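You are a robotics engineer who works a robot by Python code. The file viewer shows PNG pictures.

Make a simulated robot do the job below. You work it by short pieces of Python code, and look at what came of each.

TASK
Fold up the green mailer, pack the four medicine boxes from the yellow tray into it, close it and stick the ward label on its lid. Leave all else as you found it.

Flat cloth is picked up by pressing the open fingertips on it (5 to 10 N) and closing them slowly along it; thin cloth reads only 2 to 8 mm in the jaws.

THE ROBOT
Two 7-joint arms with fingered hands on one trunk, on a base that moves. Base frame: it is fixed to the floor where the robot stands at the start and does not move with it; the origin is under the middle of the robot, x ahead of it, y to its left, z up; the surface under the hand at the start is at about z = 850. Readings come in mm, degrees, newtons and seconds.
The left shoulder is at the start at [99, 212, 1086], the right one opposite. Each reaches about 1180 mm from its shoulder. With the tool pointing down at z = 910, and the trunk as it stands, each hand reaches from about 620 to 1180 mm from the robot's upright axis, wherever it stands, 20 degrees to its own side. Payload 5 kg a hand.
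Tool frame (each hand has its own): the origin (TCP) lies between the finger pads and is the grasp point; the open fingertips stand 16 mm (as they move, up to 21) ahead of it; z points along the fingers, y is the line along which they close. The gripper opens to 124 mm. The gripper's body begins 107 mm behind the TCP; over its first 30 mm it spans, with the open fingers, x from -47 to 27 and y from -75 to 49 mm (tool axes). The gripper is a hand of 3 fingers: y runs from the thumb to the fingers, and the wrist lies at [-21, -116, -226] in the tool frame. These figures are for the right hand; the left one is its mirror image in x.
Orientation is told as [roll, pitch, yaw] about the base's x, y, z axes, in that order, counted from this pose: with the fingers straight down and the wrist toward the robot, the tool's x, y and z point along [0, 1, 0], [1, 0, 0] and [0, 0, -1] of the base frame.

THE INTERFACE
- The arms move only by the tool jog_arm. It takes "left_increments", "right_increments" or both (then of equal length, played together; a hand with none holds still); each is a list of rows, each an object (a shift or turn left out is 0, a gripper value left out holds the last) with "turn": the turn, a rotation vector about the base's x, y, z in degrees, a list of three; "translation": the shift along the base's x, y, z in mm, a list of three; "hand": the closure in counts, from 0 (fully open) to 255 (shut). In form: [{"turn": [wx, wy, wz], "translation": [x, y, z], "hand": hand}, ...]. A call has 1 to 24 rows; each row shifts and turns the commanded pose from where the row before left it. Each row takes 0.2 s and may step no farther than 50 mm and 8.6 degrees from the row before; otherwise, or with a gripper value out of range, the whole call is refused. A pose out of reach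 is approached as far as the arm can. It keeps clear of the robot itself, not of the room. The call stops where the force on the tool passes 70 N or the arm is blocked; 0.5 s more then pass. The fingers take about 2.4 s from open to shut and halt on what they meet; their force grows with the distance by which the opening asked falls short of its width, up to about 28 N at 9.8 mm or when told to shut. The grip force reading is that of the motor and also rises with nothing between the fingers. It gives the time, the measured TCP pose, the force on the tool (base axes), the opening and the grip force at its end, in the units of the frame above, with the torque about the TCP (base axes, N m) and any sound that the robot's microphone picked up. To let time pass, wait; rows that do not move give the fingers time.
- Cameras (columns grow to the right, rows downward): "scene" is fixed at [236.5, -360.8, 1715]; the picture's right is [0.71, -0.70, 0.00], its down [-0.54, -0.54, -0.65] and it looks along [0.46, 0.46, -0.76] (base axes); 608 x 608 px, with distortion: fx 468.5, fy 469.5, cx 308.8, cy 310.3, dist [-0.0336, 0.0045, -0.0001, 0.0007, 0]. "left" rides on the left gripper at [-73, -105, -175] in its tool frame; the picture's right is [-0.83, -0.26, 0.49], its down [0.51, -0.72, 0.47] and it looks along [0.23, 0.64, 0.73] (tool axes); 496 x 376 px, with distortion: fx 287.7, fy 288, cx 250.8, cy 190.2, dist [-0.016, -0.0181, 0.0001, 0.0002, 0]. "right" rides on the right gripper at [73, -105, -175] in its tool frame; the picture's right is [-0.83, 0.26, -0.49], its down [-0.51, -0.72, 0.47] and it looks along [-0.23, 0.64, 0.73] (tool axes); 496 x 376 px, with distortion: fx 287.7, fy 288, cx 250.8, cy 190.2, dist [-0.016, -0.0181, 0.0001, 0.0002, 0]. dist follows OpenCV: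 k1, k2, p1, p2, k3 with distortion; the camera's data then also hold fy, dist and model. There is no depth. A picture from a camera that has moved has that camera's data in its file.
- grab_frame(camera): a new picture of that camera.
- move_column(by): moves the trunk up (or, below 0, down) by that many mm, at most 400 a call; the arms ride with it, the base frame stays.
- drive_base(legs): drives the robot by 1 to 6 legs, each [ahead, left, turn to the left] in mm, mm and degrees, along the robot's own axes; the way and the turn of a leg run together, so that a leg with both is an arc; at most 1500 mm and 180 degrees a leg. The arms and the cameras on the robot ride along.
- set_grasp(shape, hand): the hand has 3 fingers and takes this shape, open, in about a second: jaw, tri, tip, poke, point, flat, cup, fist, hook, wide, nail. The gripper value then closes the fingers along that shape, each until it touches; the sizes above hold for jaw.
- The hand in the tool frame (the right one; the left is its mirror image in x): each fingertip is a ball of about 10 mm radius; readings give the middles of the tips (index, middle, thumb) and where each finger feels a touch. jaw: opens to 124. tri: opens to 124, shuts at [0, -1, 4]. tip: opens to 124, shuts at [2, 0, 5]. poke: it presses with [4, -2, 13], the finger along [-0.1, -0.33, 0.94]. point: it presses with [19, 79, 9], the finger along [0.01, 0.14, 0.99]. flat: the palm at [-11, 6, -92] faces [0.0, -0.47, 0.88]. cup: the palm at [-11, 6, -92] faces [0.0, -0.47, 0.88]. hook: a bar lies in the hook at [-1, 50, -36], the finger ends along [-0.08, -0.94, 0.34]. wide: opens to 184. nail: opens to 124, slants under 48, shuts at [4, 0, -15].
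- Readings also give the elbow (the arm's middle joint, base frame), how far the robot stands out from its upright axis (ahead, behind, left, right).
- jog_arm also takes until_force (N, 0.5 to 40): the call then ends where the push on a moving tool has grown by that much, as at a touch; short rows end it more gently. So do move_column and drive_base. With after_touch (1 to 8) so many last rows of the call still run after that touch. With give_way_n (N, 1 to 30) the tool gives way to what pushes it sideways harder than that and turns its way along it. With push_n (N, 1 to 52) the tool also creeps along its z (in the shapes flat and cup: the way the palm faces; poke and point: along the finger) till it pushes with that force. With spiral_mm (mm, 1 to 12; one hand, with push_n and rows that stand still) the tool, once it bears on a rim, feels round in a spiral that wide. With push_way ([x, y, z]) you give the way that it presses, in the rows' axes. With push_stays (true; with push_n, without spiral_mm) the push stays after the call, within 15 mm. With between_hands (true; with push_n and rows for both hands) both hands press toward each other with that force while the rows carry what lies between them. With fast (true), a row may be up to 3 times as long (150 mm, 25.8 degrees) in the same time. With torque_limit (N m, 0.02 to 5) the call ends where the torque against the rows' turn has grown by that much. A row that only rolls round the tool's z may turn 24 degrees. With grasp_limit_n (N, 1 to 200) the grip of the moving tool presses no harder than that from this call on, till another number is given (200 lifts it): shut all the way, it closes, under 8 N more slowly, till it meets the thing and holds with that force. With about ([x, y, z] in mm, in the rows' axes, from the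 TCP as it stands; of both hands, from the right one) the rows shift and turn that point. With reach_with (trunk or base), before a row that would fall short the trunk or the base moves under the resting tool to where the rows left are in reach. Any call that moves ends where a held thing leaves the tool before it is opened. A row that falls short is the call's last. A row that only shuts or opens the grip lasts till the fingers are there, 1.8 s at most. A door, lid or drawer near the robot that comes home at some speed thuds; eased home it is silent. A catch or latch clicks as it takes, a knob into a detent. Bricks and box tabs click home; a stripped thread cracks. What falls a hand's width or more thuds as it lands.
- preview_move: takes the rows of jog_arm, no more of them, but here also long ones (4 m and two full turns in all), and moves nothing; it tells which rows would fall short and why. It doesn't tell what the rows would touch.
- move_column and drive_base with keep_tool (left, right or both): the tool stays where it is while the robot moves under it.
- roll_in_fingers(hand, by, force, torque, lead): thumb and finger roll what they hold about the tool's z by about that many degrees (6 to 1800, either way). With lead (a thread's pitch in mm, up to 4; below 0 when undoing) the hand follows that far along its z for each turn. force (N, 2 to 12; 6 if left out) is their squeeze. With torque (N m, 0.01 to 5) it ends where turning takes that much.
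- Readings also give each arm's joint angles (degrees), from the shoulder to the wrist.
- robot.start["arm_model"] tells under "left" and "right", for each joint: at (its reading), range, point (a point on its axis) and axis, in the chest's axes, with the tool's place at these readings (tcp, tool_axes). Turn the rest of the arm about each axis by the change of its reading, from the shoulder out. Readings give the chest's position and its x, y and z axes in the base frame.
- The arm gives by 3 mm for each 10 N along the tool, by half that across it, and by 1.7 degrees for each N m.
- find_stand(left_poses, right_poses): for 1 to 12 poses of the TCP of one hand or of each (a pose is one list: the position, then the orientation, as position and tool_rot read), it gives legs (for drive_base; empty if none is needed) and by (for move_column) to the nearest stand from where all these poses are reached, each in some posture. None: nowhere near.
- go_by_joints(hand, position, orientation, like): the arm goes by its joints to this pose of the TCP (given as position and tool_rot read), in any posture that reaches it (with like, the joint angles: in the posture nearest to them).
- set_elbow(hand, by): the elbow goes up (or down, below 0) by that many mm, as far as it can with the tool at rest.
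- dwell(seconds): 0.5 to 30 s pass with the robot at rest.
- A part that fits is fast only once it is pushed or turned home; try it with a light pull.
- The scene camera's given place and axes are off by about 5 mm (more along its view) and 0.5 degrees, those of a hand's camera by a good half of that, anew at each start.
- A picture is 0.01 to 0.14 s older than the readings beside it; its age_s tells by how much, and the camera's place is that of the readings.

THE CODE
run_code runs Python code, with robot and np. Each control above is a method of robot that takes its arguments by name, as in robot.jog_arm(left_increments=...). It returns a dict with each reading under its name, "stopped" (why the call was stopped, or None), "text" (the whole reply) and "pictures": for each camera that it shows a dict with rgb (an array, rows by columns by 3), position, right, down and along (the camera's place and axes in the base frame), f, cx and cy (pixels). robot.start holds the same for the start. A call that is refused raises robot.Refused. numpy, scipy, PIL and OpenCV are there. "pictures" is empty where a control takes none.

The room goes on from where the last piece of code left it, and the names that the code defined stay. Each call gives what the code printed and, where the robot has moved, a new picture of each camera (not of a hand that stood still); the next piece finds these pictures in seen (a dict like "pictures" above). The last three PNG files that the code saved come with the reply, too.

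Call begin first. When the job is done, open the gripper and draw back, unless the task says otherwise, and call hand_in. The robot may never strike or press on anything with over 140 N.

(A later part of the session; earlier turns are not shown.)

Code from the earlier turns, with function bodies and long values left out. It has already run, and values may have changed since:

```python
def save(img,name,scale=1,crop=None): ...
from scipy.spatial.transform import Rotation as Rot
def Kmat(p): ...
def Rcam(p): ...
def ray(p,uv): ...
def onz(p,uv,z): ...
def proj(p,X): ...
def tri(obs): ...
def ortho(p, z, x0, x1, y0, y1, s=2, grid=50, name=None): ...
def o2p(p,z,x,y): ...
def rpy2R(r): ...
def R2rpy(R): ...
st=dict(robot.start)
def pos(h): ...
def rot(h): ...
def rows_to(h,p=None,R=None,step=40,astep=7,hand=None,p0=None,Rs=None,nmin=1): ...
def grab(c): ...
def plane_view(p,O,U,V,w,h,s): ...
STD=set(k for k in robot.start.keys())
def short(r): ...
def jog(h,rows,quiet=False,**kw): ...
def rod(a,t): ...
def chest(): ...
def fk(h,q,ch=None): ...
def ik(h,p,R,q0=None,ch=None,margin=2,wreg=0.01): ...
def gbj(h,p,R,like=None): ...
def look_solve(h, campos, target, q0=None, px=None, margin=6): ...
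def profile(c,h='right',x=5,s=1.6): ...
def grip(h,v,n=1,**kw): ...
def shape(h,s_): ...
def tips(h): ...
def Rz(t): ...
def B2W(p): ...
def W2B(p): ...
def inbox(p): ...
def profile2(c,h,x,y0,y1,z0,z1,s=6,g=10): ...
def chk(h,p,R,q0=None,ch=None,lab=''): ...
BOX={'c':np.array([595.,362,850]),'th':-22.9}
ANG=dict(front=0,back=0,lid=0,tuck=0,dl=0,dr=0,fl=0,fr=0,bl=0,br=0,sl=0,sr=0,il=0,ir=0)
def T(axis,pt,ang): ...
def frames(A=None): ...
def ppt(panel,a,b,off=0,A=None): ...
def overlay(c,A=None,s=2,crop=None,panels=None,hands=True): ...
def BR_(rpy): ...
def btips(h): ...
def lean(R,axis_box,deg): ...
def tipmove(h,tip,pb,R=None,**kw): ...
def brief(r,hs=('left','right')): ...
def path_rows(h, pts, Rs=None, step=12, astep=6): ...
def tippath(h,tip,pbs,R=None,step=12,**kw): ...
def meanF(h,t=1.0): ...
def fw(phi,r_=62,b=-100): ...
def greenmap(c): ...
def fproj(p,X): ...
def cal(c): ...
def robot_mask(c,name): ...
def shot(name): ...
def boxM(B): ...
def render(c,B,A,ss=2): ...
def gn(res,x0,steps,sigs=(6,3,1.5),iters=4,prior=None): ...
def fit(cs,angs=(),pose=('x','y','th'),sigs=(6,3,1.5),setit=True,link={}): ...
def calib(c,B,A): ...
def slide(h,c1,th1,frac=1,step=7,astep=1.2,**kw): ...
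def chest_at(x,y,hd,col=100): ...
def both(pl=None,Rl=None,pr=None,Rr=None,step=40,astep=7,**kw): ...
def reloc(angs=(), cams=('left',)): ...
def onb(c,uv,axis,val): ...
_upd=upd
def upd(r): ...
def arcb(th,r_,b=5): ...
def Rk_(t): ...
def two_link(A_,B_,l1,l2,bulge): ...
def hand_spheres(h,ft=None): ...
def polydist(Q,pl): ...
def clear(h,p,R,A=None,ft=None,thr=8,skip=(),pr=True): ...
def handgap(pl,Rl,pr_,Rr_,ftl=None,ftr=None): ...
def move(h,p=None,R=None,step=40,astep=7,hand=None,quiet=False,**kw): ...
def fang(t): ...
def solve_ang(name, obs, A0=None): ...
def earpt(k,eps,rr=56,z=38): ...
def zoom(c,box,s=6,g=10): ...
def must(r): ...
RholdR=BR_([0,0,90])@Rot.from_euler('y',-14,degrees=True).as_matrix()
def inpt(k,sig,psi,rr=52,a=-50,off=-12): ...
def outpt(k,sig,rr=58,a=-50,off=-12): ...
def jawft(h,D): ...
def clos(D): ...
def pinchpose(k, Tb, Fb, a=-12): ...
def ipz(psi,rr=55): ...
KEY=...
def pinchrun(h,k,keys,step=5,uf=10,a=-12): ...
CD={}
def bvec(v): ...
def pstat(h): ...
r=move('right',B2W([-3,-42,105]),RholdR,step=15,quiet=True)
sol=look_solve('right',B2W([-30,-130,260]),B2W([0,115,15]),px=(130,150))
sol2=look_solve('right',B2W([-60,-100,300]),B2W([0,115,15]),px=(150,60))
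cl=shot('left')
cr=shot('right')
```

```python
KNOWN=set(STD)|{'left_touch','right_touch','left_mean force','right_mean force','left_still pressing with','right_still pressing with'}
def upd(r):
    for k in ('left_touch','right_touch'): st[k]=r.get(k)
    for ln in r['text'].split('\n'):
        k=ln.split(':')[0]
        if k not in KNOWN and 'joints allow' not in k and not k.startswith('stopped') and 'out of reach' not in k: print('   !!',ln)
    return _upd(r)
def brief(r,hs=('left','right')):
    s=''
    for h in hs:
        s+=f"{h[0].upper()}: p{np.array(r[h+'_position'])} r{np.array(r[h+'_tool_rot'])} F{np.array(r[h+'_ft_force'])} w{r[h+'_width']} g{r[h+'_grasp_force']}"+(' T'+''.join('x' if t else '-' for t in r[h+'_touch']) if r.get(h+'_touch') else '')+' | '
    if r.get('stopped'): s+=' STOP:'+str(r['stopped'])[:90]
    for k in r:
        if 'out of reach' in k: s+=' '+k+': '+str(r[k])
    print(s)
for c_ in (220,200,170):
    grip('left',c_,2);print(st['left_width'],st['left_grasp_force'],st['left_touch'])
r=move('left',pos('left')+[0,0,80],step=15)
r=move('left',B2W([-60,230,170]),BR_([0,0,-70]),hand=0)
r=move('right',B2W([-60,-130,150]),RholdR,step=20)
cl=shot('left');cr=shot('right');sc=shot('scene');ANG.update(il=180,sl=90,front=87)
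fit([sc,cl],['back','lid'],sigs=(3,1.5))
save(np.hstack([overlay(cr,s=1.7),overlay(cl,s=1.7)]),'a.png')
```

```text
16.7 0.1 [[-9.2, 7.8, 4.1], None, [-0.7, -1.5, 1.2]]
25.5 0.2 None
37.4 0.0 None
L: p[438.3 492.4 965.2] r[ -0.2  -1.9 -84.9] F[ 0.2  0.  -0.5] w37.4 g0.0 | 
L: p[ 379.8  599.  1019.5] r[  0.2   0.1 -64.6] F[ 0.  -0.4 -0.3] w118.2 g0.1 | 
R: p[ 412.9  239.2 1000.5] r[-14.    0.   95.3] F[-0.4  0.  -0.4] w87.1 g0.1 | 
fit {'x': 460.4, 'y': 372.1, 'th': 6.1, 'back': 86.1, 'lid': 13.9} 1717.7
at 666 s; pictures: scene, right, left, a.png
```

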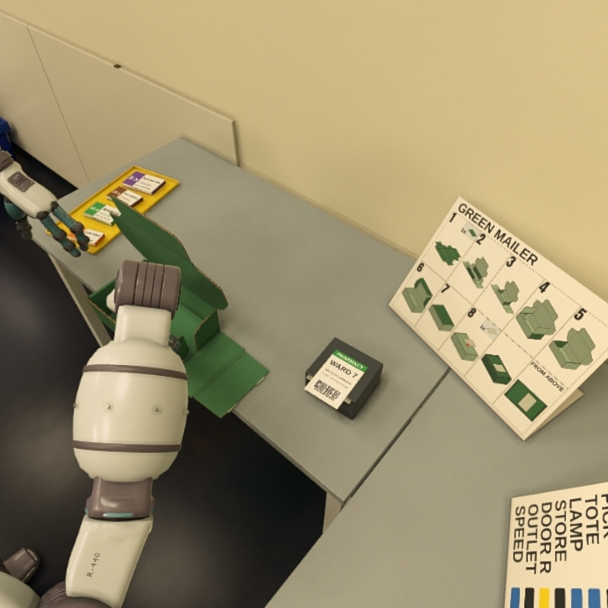

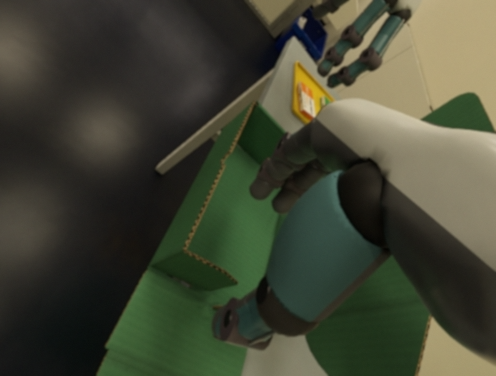

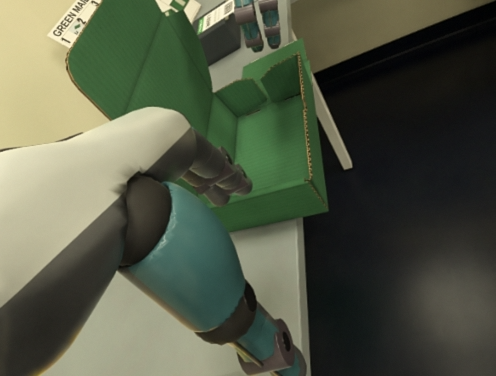

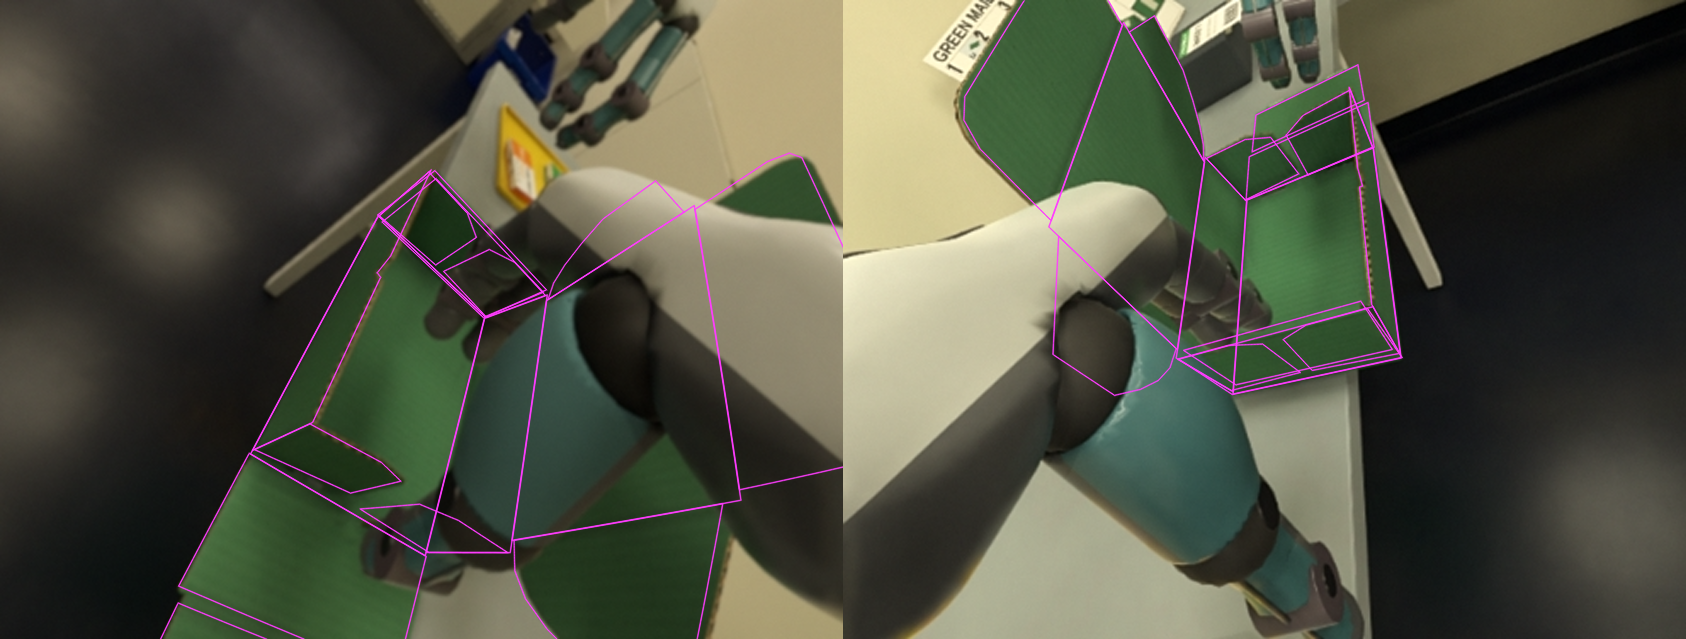

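```python
r=move('right',B2W([-110,-260,150]),BR_([0,-10,55]),step=25)
shape('right','flat');upd(robot.dwell(seconds=.5));FR=np.array(st['right_fingertips']);mid=FR[1]
Rhold=BR_([0,0,-90])@Rot.from_euler('y',14,degrees=True).as_matrix()
phL=B2W([10,-93,15]);clear('left',phL,Rhold,{'ir':100});chk('left',phL,Rhold,st['left_joint angles'])
print(st['right_joint angles'],st['right_elbow'])
for psi,a,yw,pit in [(-5,-59,42,-22),(30,-55,48,-22),(60,-47,60,-20),(100,-35,72,-15)]:
    R_=BR_([0,pit,yw]);p_=B2W(inpt('r',0,psi,50,a))-R_@mid
    clear('right',p_,R_,{'ir':max(psi,0)});chk('right',p_,R_,st['right_joint angles']);print('   gap',handgap(phL,Rhold,p_,R_))
cl=shot('left');print([onz(cl,uv,850) for uv in ((302,240),(308,350))],[W2B(onz(cl,uv,850)) for uv in ((296,240),(302,350))])
```

```text
R: p[377.8 103.1 998.9] r[ 0.1 -9.7 61.2] F[ 0.3 -0.1 -0.2] w87.1 g0.1 | 
left [ 10. -93.  15.] {'base:thumbT': 0, 'sr:middleT': 0, 'sr:indexT': -6, 'table:thumbT': 3, 'table:middleT': 3, 'table:indexT': -3}
 left [480.1 280.6 865. ] [ 14.    0.  -83.9] q [ 86.  14. -72.  87.  65. -59. -28.] err 0.0 0.0 elb [ 198.  765. 1046.] wr [ 434.  392. 1089.]
[36.4, 69.2, -4.7, 113.2, 99.2, -65.0, -34.9] [-68.6, -216.8, 1100.8]
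right [-153. -324.  -85.] {'ir:middleT': -4}
 right [342.5  33.3 765.2] [ -0.  -22.   48.1] q [  6.  49.  13. 103.  98. -49. -60.] err 0.0 0.0 elb [-211. -147.  960.] wr [ 230. -124.  931.]
   gap (99, 'indexT', 'middleT')
right [-142. -334.  -52.] {'ir:middleT': 0, 'ir:indexT': 2}
 right [354.7  24.8 798.3] [  0.  -22.   54.1] q [ 11.  51.  13. 101. 102. -57. -64.] err 0.0 0.0 elb [-183. -157.  970.] wr [ 259. -143.  964.]
   gap (96, 'indexT', 'middleT')
right [-118. -338.  -23.] {'ir:middleT': 0, 'ir:indexT': -2}
 right [379.1  23.5 826.6] [  0.  -20.   66.1] q [ 22.  56.   4.  94. 108. -67. -70.] err 0.0 0.0 elb [-120. -171.  995.] wr [ 323. -155.  999.]
   gap (82, 'indexT', 'middleT')
right [ -86. -322.    3.] {'ir:middleT': 0, 'ir:indexT': 5}
 right [408.4  42.8 852.8] [  0.  -15.   78.1] q [ 38.  57.  -8.  89. 107. -78. -72.] err 0.0 0.0 elb [ -47. -166. 1014.] wr [ 394. -128. 1041.]
   gap (47, 'index', 'middleT')
[array([404.9, 528.5, 850. ]), array([393., 657., 850.])] [array([-30.2, 159.9,   0. ]), array([-29.9, 290.4,   0. ])]
at 669 s; pictures: scene, right
```

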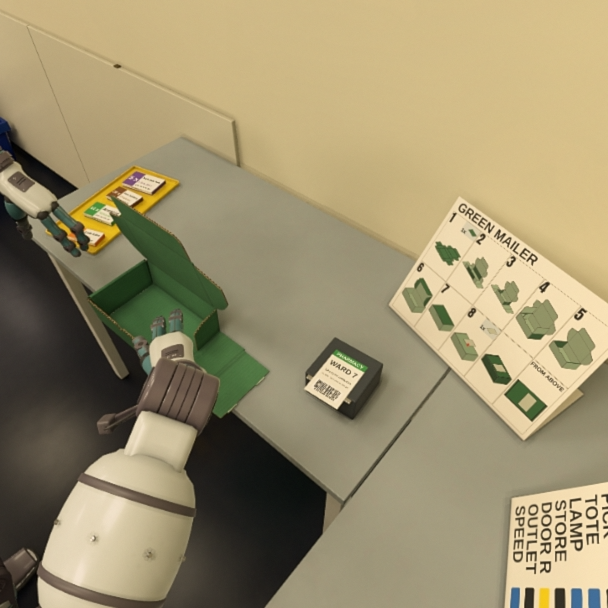

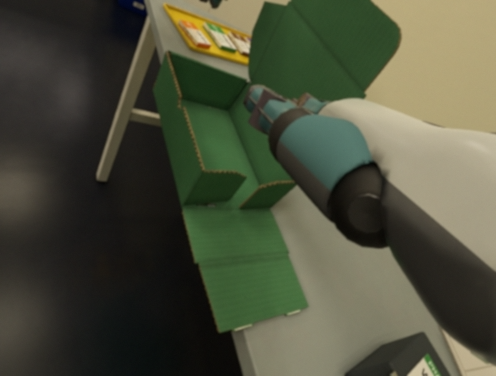

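```python
R_=BR_([0,-22,42])
r=tipmove('right',mid,(-110,-285,120),R_)
r=move('left',B2W([-50,60,150]),Rhold)
r=move('left',B2W([0,-93,108]),Rhold,step=25)
r=move('left',B2W([10,-93,28]),Rhold,step=12)
r=move('left',B2W([10,-93,5]),step=4,until_force=5)
r=jog('left',[{}]*6,push_n=20,push_way=[0,0,-1],push_stays=True);print(btips('left'))
r=tipmove('right',mid,(-110,-285,-21),R_,step=25);print(st['right_elbow'])
r=must(tipmove('right',mid,(-60,-262,-21),R_,step=8,until_force=4))
ks=[(-5,-59,42,-22),(12,-58,44,-22),(30,-55,48,-22),(45,-51,55,-21),(60,-46,63,-20),(75,-41,68,-18),(90,-38,72,-16),(104,-35,74,-15)]
r=tippath('right',mid,[inpt('r',0,p,50,a) for p,a,_,_ in ks],[BR_([0,pt,yw]) for _,_,yw,pt in ks],step=6,until_force=9);print(meanF('right'),btips('right')[1]);must(r)
cl=shot('left')
r=must(tipmove('right',mid,(-38,-255,55),step=8,until_force=5))
save(overlay(cl,{'ir':100},s=1.7),'a.png')
```

```text
R: p[294.9   1.2 901. ] r[ -0.1 -22.5  48.1] F[-0.1 -1.1 -0.3] w119.1 g0.1 | 
L: p[405.7 426.  998.2] r[ 13.8  -0.1 -83.8] F[-0.4  0.5 -0.3] w118.2 g0.1 | 
L: p[470.7 280.  958.2] r[ 13.8   0.2 -83.8] F[-0.4  0.4 -0.2] w118.2 g0.0 | 
L: p[479.  279.2 878.6] r[ 14.2  -0.1 -83.9] F[-0.5  0.   0. ] w118.2 g0.1 | 
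L: p[479.3 279.8 867.2] r[ 14.1  -0.5 -83.9] F[ 0.2 -1.2  1.7] w117.5 g0.1 Tx-- |  STOP:stopped in row 6 (left hand): the force on the tool changed by as much as was asked; the c
L: p[480.2 279.5 864.2] r[ 14.4  -0.9 -83.6] F[ 0.3  0.6 19.8] w115.3 g0.0 Txxx | 
[[   4.1 -165.6    9.5]
 [  26.3 -166.2   14.3]
 [  10.1  -21.4   12.2]]
R: p[296.1   0.8 760. ] r[  0.  -22.2  48. ] F[ 0.5  0.1 -0.5] w119.1 g0.1 | 
[-256.3, -113.2, 931.9]
R: p[341.4  31.3 759.7] r[  0.  -22.1  48. ] F[ 0.2  0.1 -0.1] w119.1 g0.1 T-x- | 
R: p[411.   45.1 854.6] r[ -0.1 -14.9  79.9] F[ 0.3 -1.9 -0.5] w119.1 g0.1 T-x- | 
[ 0.3 -1.3  0.5] [ -36.7 -207.    67.8]
R: p[415.4  -2.1 849.2] r[  0.  -14.9  80.3] F[0.3 0.1 0.4] w119.1 g0.1 |
at 696 s; pictures: scene, right, left, a.png
```

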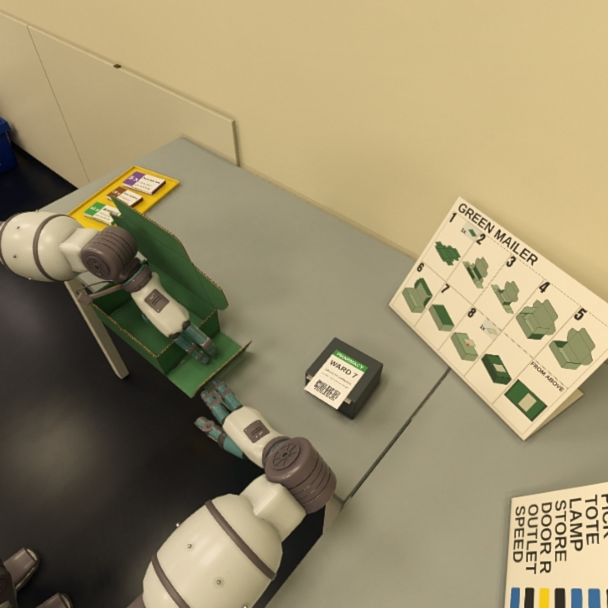

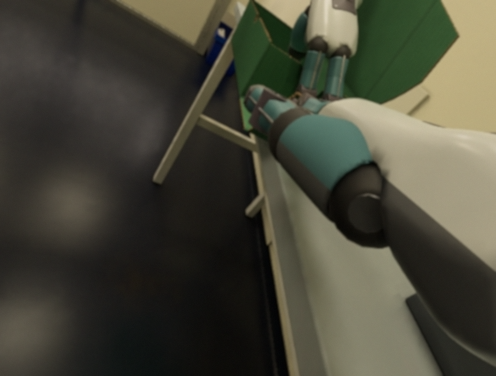

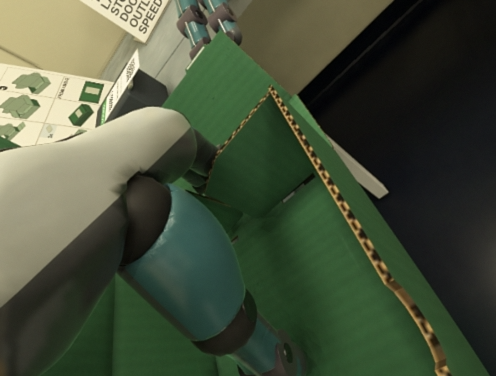

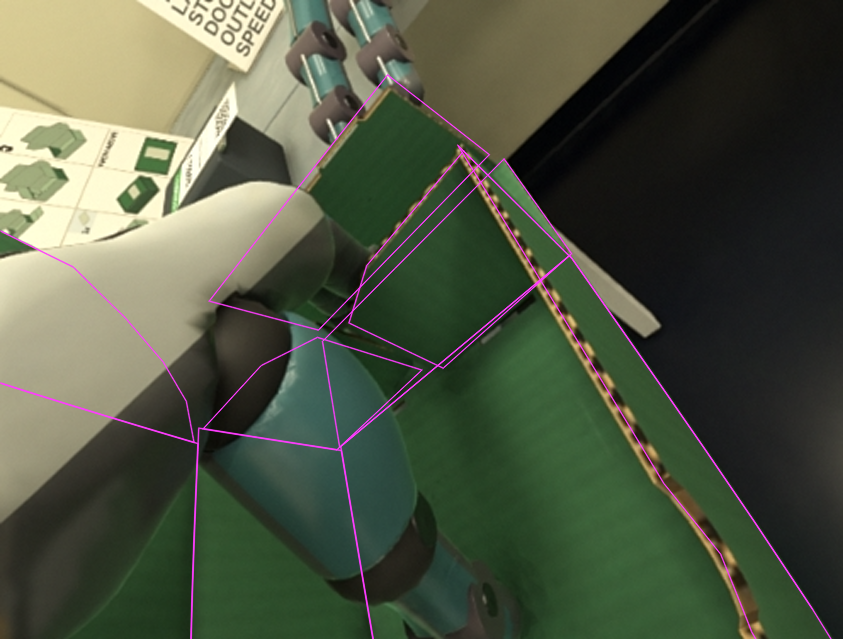

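```python
print(mid,st['right_fingertips']);mid=np.array(st['right_fingertips'][1])
r=move('left',pos('left')+[0,0,12],step=3,quiet=True)
r=move('left',B2W([3,-90,108]),Rhold,step=12,quiet=True)
r=move('left',B2W([0,36,108]),Rhold,step=25,hand=70)
grip('left',70,2);clear('left',B2W([5,36,19]),Rhold,{'sr':90,'ir':100})
r=move('left',B2W([5,36,32]),Rhold,step=12)
r=move('left',B2W([5,36,5]),step=4,until_force=5)
r=jog('left',[{}]*6,push_n=20,push_way=[0,0,-1],push_stays=True);print(btips('left'))
ks=[(50,-40,72,-10),(75,-38,74,-10),(95,-35,76,-8),(115,-32,78,0),(130,-30,78,8),(146,-30,78,14)]
r=tippath('right',mid,[inpt('r',0,p,46,a) for p,a,_,_ in ks],[BR_([0,pt,yw]) for _,_,yw,pt in ks],step=7,until_force=9);print(meanF('right'),btips('right')[1]);must(r)
ks=[(125,-32,78,8),(100,-35,76,0),(75,-38,74,-5)]
r=must(tippath('right',mid,[inpt('r',0,p,46,a) for p,a,_,_ in ks],[BR_([0,pt,yw]) for _,_,yw,pt in ks],step=8,until_force=5))
r=tipmove('right',mid,(-115,-250,70),BR_([0,-22,45]),step=15)
cl=shot('left');sc=shot('scene');ANG.update(ir=93)
save(np.hstack([overlay(sc,s=4,crop=(100,260,300,420))[:639],overlay(cl,s=1.7)]),'a.png')
```

```text
[-14.9 131.  -22.2] [[15.7, 118.1, -30.2], [-15.0, 130.2, -24.0], [51.3, 68.1, -58.5]]
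L: p[455.4 409.3 957.5] r[ 14.    0.1 -84. ] F[-0.2 -0.7  0.3] w90.8 g0.1 | 
left [ 5. 36. 19.] {'base:thumbT': 1, 'base:middleT': 4, 'base:indexT': -1, 'il:thumb': 3, 'ir:middleT': 7, 'ir:middle': 5, 'table:thumbT': 4, 'table:middleT': 7, 'table:indexT': 2}
L: p[461.6 409.5 882.5] r[ 14.   -0.2 -84. ] F[0.2 0.1 0.3] w90.8 g0.1 | 
L: p[462.5 407.1 871.5] r[ 14.1  -0.5 -83.8] F[-0.1  0.7  0.7] w90.7 g0.1 Tx-- |  STOP:stopped in row 6 (left hand): the force on the tool changed by as much as was asked; the c
L: p[461.8 407.3 869.2] r[ 14.1  -1.  -83.8] F[ 0.2  3.7 20.3] w89.2 g0.1 Tx-x | 
[[ -0.8 -20.   13.7]
 [ 22.7 -20.   19. ]
 [  5.9  91.5  14.5]]
R: p[420.2  65.2 904. ] r[-0.1 14.  84. ] F[ 0.6 -1.3  1.1] w119.1 g0.0 T-x- | 
[ 0.4 -1.1  0.8] [ -30.8 -174.6   44.2]
R: p[411.8  13.4 860.5] r[ 0.  -4.9 79.9] F[-0.7 -0.2  0.5] w119.1 g0.1 | 
R: p[289.9  34.4 850.6] r[  0.  -22.2  51.4] F[ 0.1  0.3 -0.2] w119.1 g0.1 |
at 721 s; pictures: scene, right, left, a.png
```

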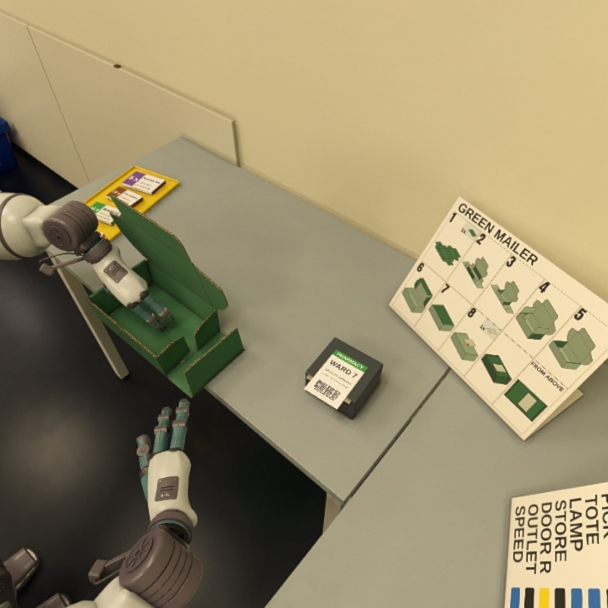

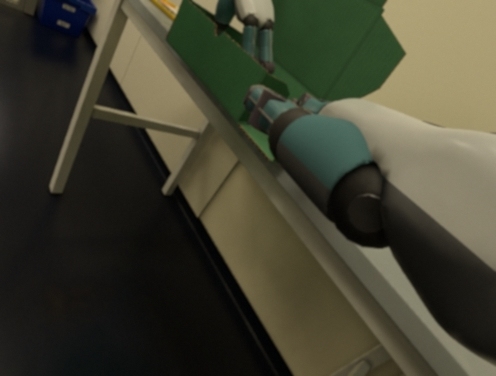

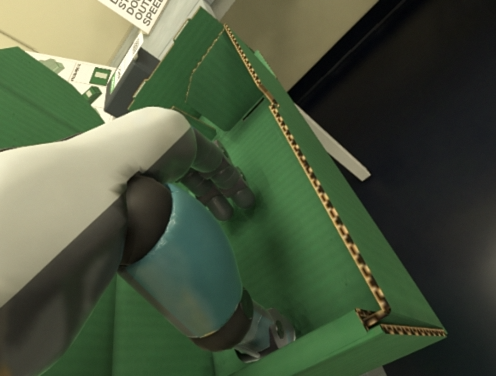

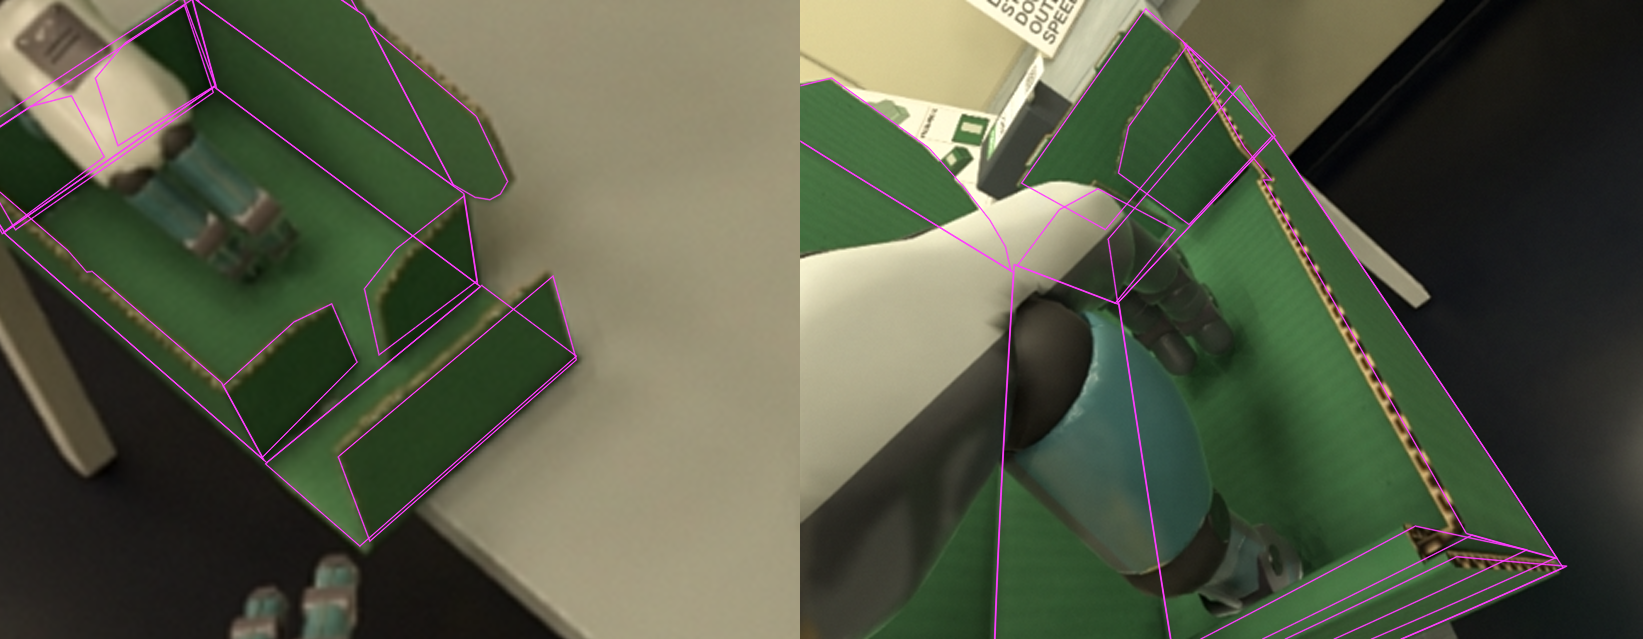

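```python
r=move('left',pos('left')+[0,0,10],step=3,quiet=True)
grip('left',105,2)
r=move('left',B2W([5,41,30]),Rhold,step=5)
r=move('left',B2W([5,41,5]),step=4,until_force=5)
r=jog('left',[{}]*6,push_n=20,push_way=[0,0,-1],push_stays=True);print(btips('left'));clear('left',pos('left'),rot('left'),{'sr':90,'ir':100},thr=15)
R_=BR_([0,-22,45])
r=tipmove('right',mid,(-115,-230,-21),R_,step=25)
r=must(tipmove('right',mid,(-62,-186,-21),R_,step=8,until_force=4))
ks=[(-3,-61,45,-22),(12,-60,49,-22),(28,-56,56,-22),(44,-48,64,-21),(60,-40,72,-20),(68,-32,75,-18),(76,-24,78,-15),(84,-18,80,-12)]
r=tippath('right',mid,[outpt('r',p,54,a) for p,a,_,_ in ks],[BR_([0,pt,yw]) for _,_,yw,pt in ks],step=6,until_force=10);print(meanF('right'),btips('right')[1]);must(r)
for b in (139,136,133):
    r=tipmove('right',mid,(-15,-b,50),step=2,quiet=True);F=meanF('right',.6);print(b,F,btips('right')[1])
    if F[1]<-4.5: break
cl=shot('left');sc=shot('scene');ANG.update(sr=90,ir=88)
save(np.hstack([overlay(sc,s=4,crop=(100,260,300,420))[:639],overlay(cl,s=1.7)]),'a.png')
```

```text
L: p[459.2 413.8 879.1] r[ 14.1   0.3 -83.8] F[ 0.1  0.2 -0.1] w72.3 g0.1 | 
L: p[460.8 411.8 872. ] r[ 14.    0.3 -83.7] F[-0.4 -0.5  1. ] w72.3 g0.0 Tx-- |  STOP:stopped in row 4 (left hand): the force on the tool changed by as much as was asked; the c
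L: p[460.6 413.  870.6] r[ 13.8  -1.1 -84. ] F[-1.1  0.9 19.9] w71.9 g0.0 Tx-x | 
[[-2.7 -4.  14.2]
 [21.3 -6.  20.9]
 [ 4.8 87.1 16.7]]
left [ 5. 41. 21.] {'base:thumbT': 3, 'base:middleT': 7, 'base:indexT': 1, 'fl:thumbT': 9, 'fl:thumb': 4, 'sl:thumbT': 10, 'sl:thumb': 5, 'il:thumbT': 3, 'il:thumb': -2, 'ir:middleT': 14, 'ir:middle': 13, 'table:thumbT': 6, 'table:middleT': 10, 'table:indexT': 4}
R: p[287.7  54.1 759.2] r[  0.  -22.2  51.4] F[0.9 0.2 0.3] w119.1 g0.1 | 
R: p[336.8 102.2 758.4] r[  0.  -21.5  51. ] F[ 0.2  0.1 -1.6] w119.1 g0.0 T-x- | 
R: p[434.2 105.6 853.2] r[ -0.1 -12.3  85.7] F[-0.5 -1.1 -0.6] w119.1 g0.0 T-x- | 
[-0.3 -1.8 -1. ] [ -17.5 -143.2   59.2]
139 [ -2.4 -12.2   3.4] [ -16.4 -142.1   55.9]
at 743 s; pictures: scene, right, left, a.png
```

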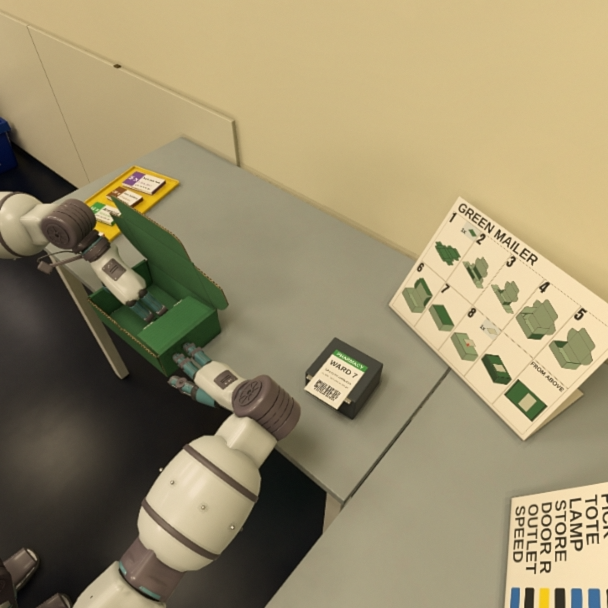

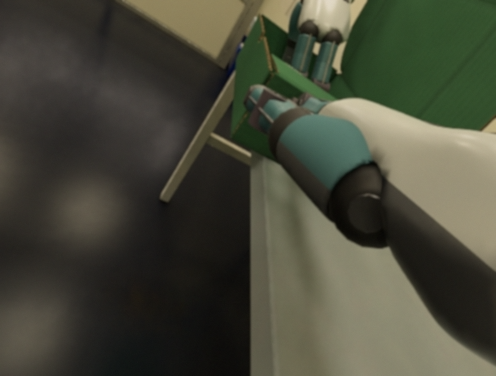

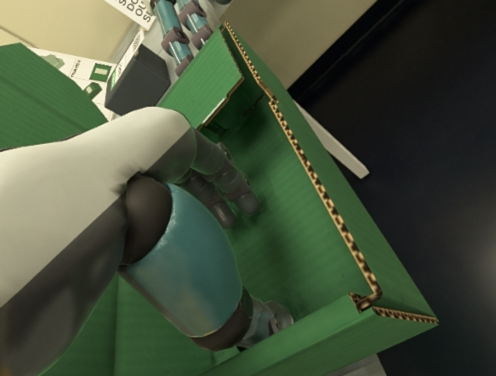

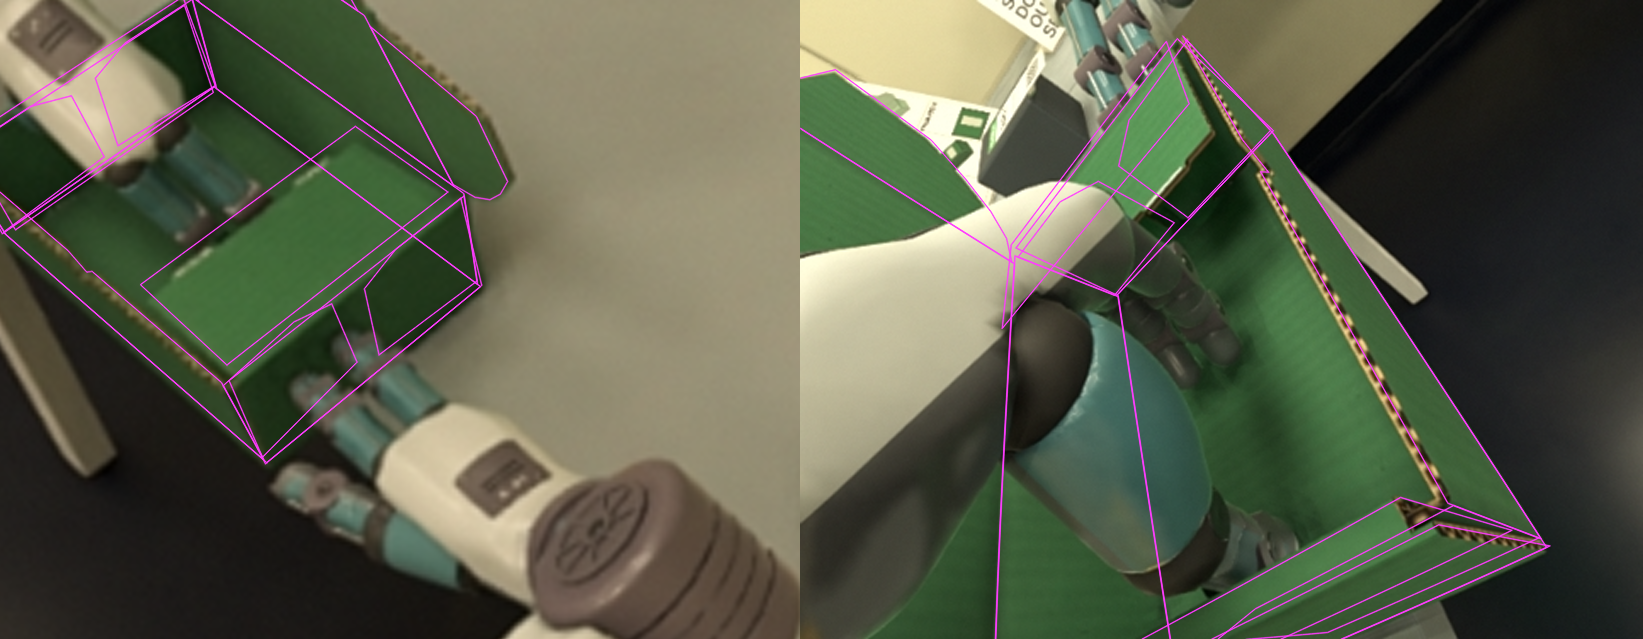

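```python
r=tipmove('right',mid,(-20,-190,52),step=6)
r=tipmove('right',mid,(-40,-260,150),BR_([0,0,80]),step=20)
BOX['c']=B2W([0,-2.5,0])
shape('right','jaw')
for sg,ps,Tb,Fb in KEY[::3]:
    p_,R_,D,al=pinchpose('r',Tb,Fb);ft=jawft('right',D)
    print(sg,ps,handgap(pos('left'),rot('left'),p_,R_,None,ft),end=' ');chk('right',p_,R_,st['right_joint angles'])
p_,R_,D,al=pinchpose('r',(205,90),(120,160))
r=move('right',p_,R_,step=25,hand=clos(D));grip('right',clos(D),2);CD['right']=D
KEYR=[(s_,p,(T_[0]+(1.5 if s_==90 else 0),T_[1]),F_) for s_,p,T_,F_ in KEY]
must(pinchrun('right','r',KEYR[:4]))
must(pinchrun('right','r',KEYR[4:8]))
must(pinchrun('right','r',KEYR[8:11]))
cl=shot('left');cr=shot('right');ANG.update(sr=90,ir=155)
save(np.hstack([overlay(cr,s=1.6),overlay(cl,s=1.6)]),'a.png')
```

```text
R: p[437.4  65.6 843.6] r[  0.  -12.2  85.7] F[-0.9  0.6 -0.2] w119.1 g0.1 | 
R: p[425.5 -16.9 977.3] r[ 0.2  0.3 86.1] F[-1.  -0.1  0.9] w119.1 g0.1 | 
65 87 (72, 'middle', 'middleT')  right [464.1 223.9 944.7] [  0.  -40.7  96.1] q [ 56.  34.  -7.  78. 113. -95. -74.] err 0.0 0.0 elb [ 79. -21. 939.] wr [ 510.   -7. 1040.]
90 87 (30, 'middle', 'middleT')  right [459.6 265.4 931.4] [  0.  -36.4  96.1] q [ 55.  33. -11.  83. 109. -92. -71.] err 0.0 0.0 elb [ 79. -12. 933.] wr [ 505.   42. 1044.]
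90 115 (23, 'middle', 'middleT')  right [459.6 265.9 912.2] [ -0.  -19.7  96.1] q [ 59.  36. -18.  88.  97. -91. -66.] err 0.0 0.0 elb [ 92. -28. 955.] wr [ 500.   84. 1086.]
90 150 (26, 'middle', 'middle')  right [460.3 258.8 891.3] [ 0.  -6.1 96.1] q [ 61.  37. -23.  90.  87. -93. -62.] err 0.0 0.0 elb [103. -32. 969.] wr [ 496.  123. 1103.]
90 180 (39, 'middle', 'middle')  right [461.6 246.6 879.7] [ 0.   1.8 96.1] q [ 63.  37. -27.  91.  81. -95. -61.] err 0.0 0.0 elb [109. -34. 976.] wr [ 494.  141. 1109.]
R: p[465.8 203.2 977. ] r[ -0.6 -39.6  96.4] F[0.1 0.  0.5] w90.3 g0.1 | 
R: p[459.7 262.5 932.3] r[  0.  -35.8  96.3] F[-0.2 -1.7  0.5] w73.0 g0.2 T--x | 
   F [ 0.2 -0.9  0.2] tips [[-21.0, -65.0, 106.0], [2.0, -64.0, 105.0], [-12.0, -146.0, 48.0]] g 0.1
R: p[460.  264.4 905.5] r[  0.1 -13.2  95.9] F[-0.1 -2.6  2.1] w51.9 g3.6 Txxx | 
   F [-0.5 -2.   2.7] tips [[-19.0, -70.0, 59.0], [4.0, -69.0, 59.0], [-13.0, -139.0, 44.0]] g 0.9
R: p[460.9 254.5 886.3] r[ 0.2 -2.9 96.1] F[-0.1  1.1 -0.3] w36.7 g7.0 Txxx |  STOP:stopped in row 6 (right hand): the held thing left the tool; the commanded pose is now the
   F [-0.4 -1.1 -0.2] tips [[-19.0, -92.0, 33.0], [3.0, -92.0, 34.0], [-13.0, -138.0, 32.0]] g 11.1
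Traceback (most recent call last):
  File "code90", line 14, in <module>
    must(pinchrun('right','r',KEYR[8:11]))
    ~~~~^^^^^^^^^^^^^^^^^^^^^^^^^^^^^^^^^^
  File "code67", line 4, in must
    if r['stopped'] or short(r): raise RuntimeError('stopped')
                                 ^^^^^^^^^^^^^^^^^^^^^^^^^^^^^
RuntimeError: stopped
at 762 s; pictures: scene, right
```

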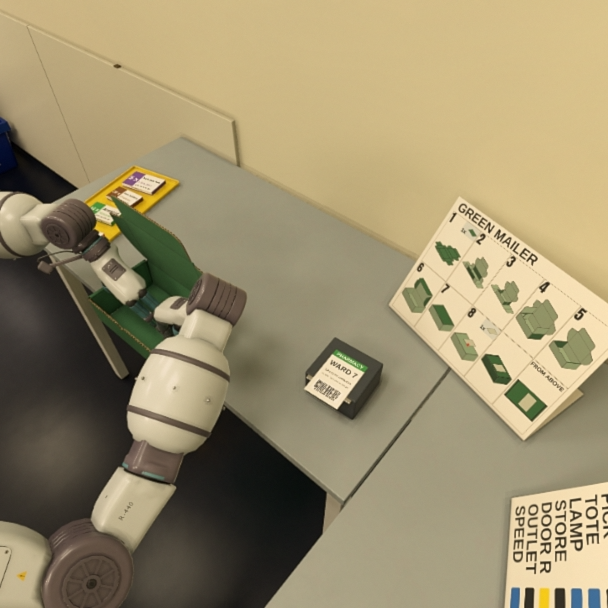

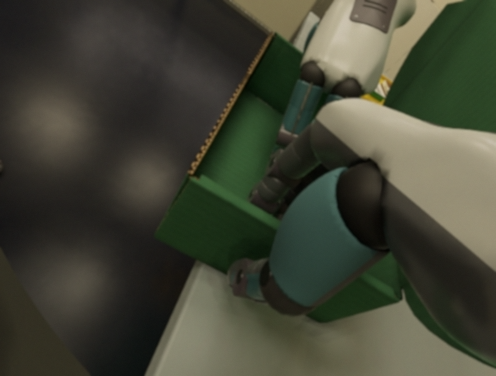

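```python
r=move('left',pos('left')+[0,0,10],step=3,quiet=True)
r=move('left',B2W([-3,38,108]),Rhold,step=15,quiet=True)
pstat('right')
r=jog('right',[{'translation':bvec([0,-0.5,-2.5]).tolist(),'hand':200}]*3+[{'hand':200}]);pstat('right')
for c_ in (215,235,255):
    r=jog('right',[{'translation':bvec([0,-0.7,0]).tolist(),'hand':c_}]*2+[{'hand':c_}]*3);pstat('right')
    if st['right_width']<13.5: break
```

```text
F [0.3 0.3 0.7] tcp [  -9.6 -114.8   35. ] tips [[-19.0, -91.0, 32.0], [6.0, -90.0, 32.0], [-11.0, -141.0, 30.0]] g 0.6 w 30.4
R: p[463.1 252.1 880.6] r[ 0.2 -3.  96.2] F[0.  0.2 7.6] w28.8 g5.4 Txxx | 
   F [ 0.2 -0.3  6.4] tcp [  -9.9 -116.9   30.1] tips [[-19.0, -95.0, 27.0], [5.0, -94.0, 27.0], [-11.0, -139.0, 28.0]] g 6.7 w 28.9
R: p[462.5 251.  879.9] r[ 0.2 -3.3 96.2] F[-0.1 -0.6  7.4] w24.5 g16.2 Txxx | 
   F [ 0.8 -0.3  6.9] tcp [ -10.6 -118.1   29.9] tips [[-19.0, -99.0, 27.0], [5.0, -96.0, 27.0], [-12.0, -138.0, 26.0]] g 15.5 w 24.9
R: p[462.8 251.8 879.2] r[ 0.2 -3.3 96.1] F[-1.4  1.2  5.5] w23.5 g28.1 Txxx | 
   F [-1.   0.5  6. ] tcp [ -10.2 -117.9   29. ] tips [[-19.0, -99.0, 27.0], [6.0, -98.0, 25.0], [-11.0, -137.0, 25.0]] g 28.2 w 23.4
R: p[463.1 249.  879.2] r[ 0.3 -3.4 96.1] F[1.  2.  5.8] w22.9 g27.7 Txxx | 
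   F [0.8 1.4 5.6] tcp [ -10.3 -120.4   29.1] tips [[-19.0, -102.0, 27.0], [6.0, -100.0, 25.0], [-11.0, -138.0, 26.0]] g 27.4 w 22.9
at 774 s; pictures: scene, right, left
```

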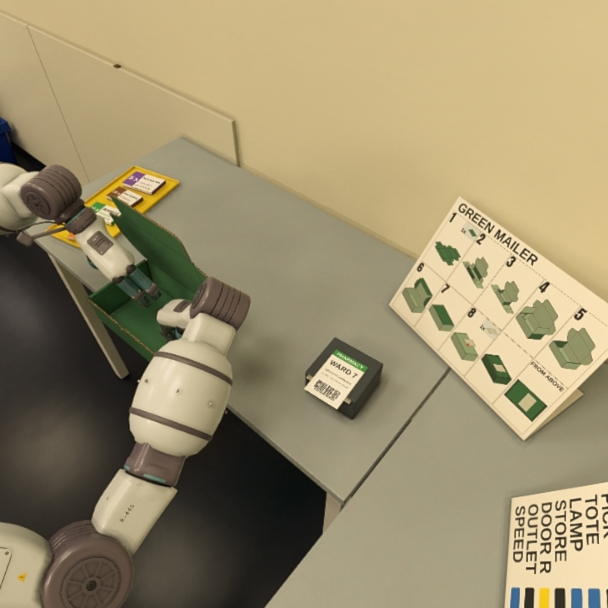

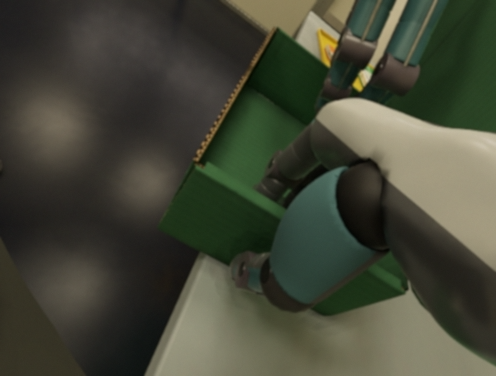

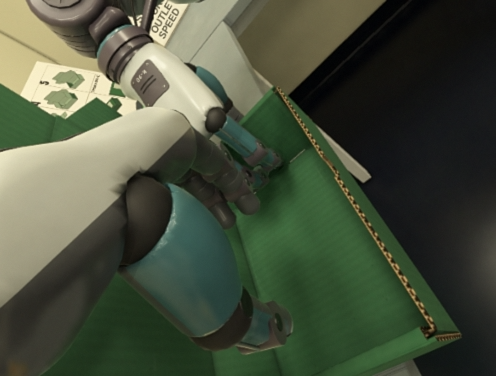

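```python
for i in range(3):
    r=jog('right',[{'translation':[0,0,1.2]}]*2+[{}]*3);pstat('right')
    if st['right_width']<13.5: break
cl=shot('left');save(zoom(cl,(220,80,360,220),5,20),'a.png')
```

```text
R: p[461.  248.8 880.4] r[ 0.2 -3.2 96.2] F[-0.2 -0.8 -1.1] w21.9 g27.4 Txxx | 
   F [-0.1 -0.   0.1] tcp [ -12.5 -120.2   30.2] tips [[-21.0, -102.0, 27.0], [4.0, -102.0, 29.0], [-14.0, -137.0, 28.0]] g 27.3 w 21.8
R: p[462.1 250.1 882.1] r[ 0.3 -3.1 96.2] F[-1.3 -0.8  1. ] w17.3 g28.0 Txxx | 
   F [-0.  -0.3 -0.2] tcp [ -11.2 -119.1   32.1] tips [[-18.0, -104.0, 30.0], [4.0, -104.0, 30.0], [-12.0, -132.0, 29.0]] g 27.8 w 16.4
R: p[463.  249.8 884.5] r[ 0.3 -3.1 96.1] F[-0.6 -0.6 -0.1] w10.9 g27.9 Txxx | 
   F [ 0.2 -0.   0.1] tcp [ -10.5 -119.2   34.3] tips [[-18.0, -107.0, 31.0], [5.0, -106.0, 32.0], [-10.0, -130.0, 33.0]] g 28.0 w 10.8
at 780 s; pictures: scene, right, a.png
```

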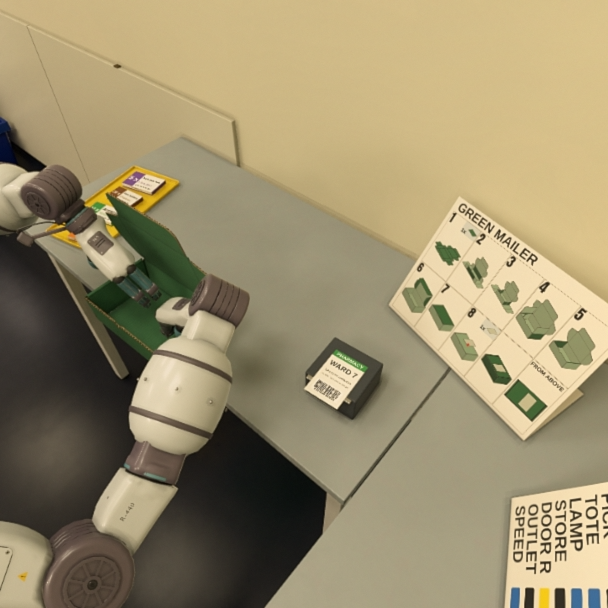

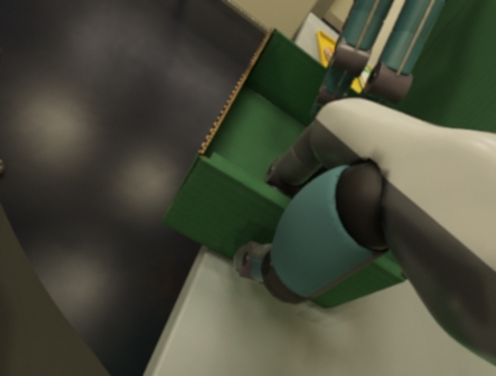

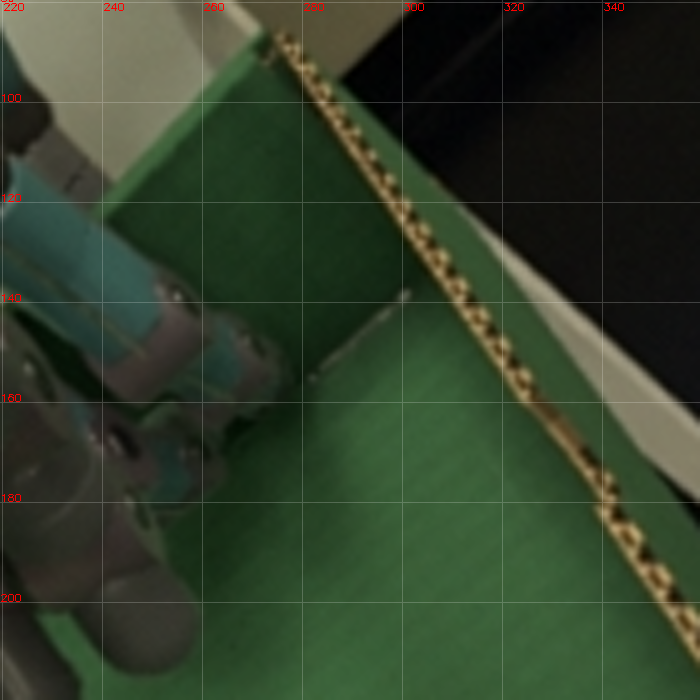

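```python
print(r['text'])
r=jog('right',[{'translation':[0,0,-1]}]*3+[{}]*2);pstat('right')
for c_ in (220,200,170):
    grip('right',c_,2);print(st['right_width'],st['right_grasp_force'],st['right_touch'])
cl=shot('left');save(zoom(cl,(200,70,360,230),5,20),'a.png')
r=move('right',pos('right')+[0,0,85],step=15)
r=move('right',B2W([-90,-260,170]),BR_([0,0,65]),hand=0)
r=move('left',B2W([-60,130,150]),Rhold,step=20)
r=move('left',B2W([-80,250,190]),BR_([0,5,-60]),hand=0)
cl=shot('left');cr=shot('right');sc=shot('scene');ANG.update(ir=180,sr=90,front=88)
fit([sc,cl,cr],['back','lid'],sigs=(3,1.5))
save(np.hstack([overlay(cr,s=1.7),overlay(cl,s=1.7)]),'b.png')
```

```text
clock: 779.2
left_position: [453.5, 405.5, 955.8]
left_tool_rot: [13.9, 0.8, -83.8]
left_ft_force: [0.5, -0.2, 1.0]
left_mean force: [0.13, 0.06, 0.22]
left_wrist_torque: [0.01, 0.0, -0.03]
left_width: 72.7
left_grasp_force: 0.0
left_shape: jaw
left_fingertips: [[-8.1, 45.9, 5.1], [16.2, 46.7, 4.6], [-0.6, -46.5, 3.0]]
left_joint angles: [86.6, 27.3, -62.9, 101.5, 71.0, -68.4, -28.8]
left_elbow: [163.7, 868.7, 1067.7]
right_position: [463.0, 249.8, 884.5]
right_tool_rot: [0.3, -3.1, 96.1]
right_ft_force: [-0.6, -0.6, -0.1]
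right_mean force: [-0.19, -0.17, -0.2]
right_wrist_torque: [-0.01, 0.05, 0.02]
right_width: 10.9
right_grasp_force: 27.9
right_shape: jaw
right_fingertips: [[7.5, 12.3, 4.5], [-14.8, 14.5, 3.0], [1.1, -11.0, 1.1]]
right_touch: [[8.3, 6.5, 3.4], [-15.0, 6.1, 2.8], [0.9, -2.7, 2.2]]
right_joint angles: [62.6, 38.4, -26.1, 90.4, 86.3, -92.7, -61.9]
right_elbow: [105.2, -41.9, 979.0]
right joints allow a turn about the tool's z of: [140.0, -130.0]
trunk travel left (down, up): [-456.0, 107.0]
robot x, y, heading: [-261.0, 425.1, 5.1]
stands out: [783.0, 260.0, 491.0, 590.0]
chest position: [-211.5, 430.3, 1273.3]
chest axes: [[0.9029, 0.0762, -0.4231], [-0.0841, 0.9965, 0.0], [0.4216, 0.0355, 0.9061]]
R: p[463.5 248.7 882.1] r[ 0.3 -3.2 96.1] F[-0.3  0.  -0.4] w10.8 g27.9 Txxx | 
   F [-0.2  0.2  0. ] tcp [  -9.8 -120.4   32.2] tips [[-18.0, -108.0, 29.0], [6.0, -108.0, 30.0], [-10.0, -131.0, 31.0]] g 28.4 w 10.8
   !! heard: click, click
17.5 0.1 None
24.8 0.1 None
38.7 0.2 None
R: p[461.2 249.4 968.4] r[ 0.2 -3.1 96.1] F[-0.3 -0.2 -0.4] w38.7 g0.0 | 
R: p[ 399.5  100.7 1019.8] r[ 0.4  0.  71.3] F[-0.3 -0.5  1.1] w115.2 g0.0 | 
L: p[ 386.3  491.8 1000.1] r[ 13.9  -0.4 -83.8] F[-0.1 -0.2 -0.2] w72.7 g0.1 | 
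L: p[ 354.8  610.3 1039.2] r[  0.    5.2 -54.1] F[-0.5  0.2  0.5] w123.5 g0.1 | 
fit {'x': 460.1, 'y': 375.7, 'th': 6.0, 'back': 85.4, 'lid': 14.8} 2650.2
at 792 s; pictures: scene, right, left, a.png, b.png
```

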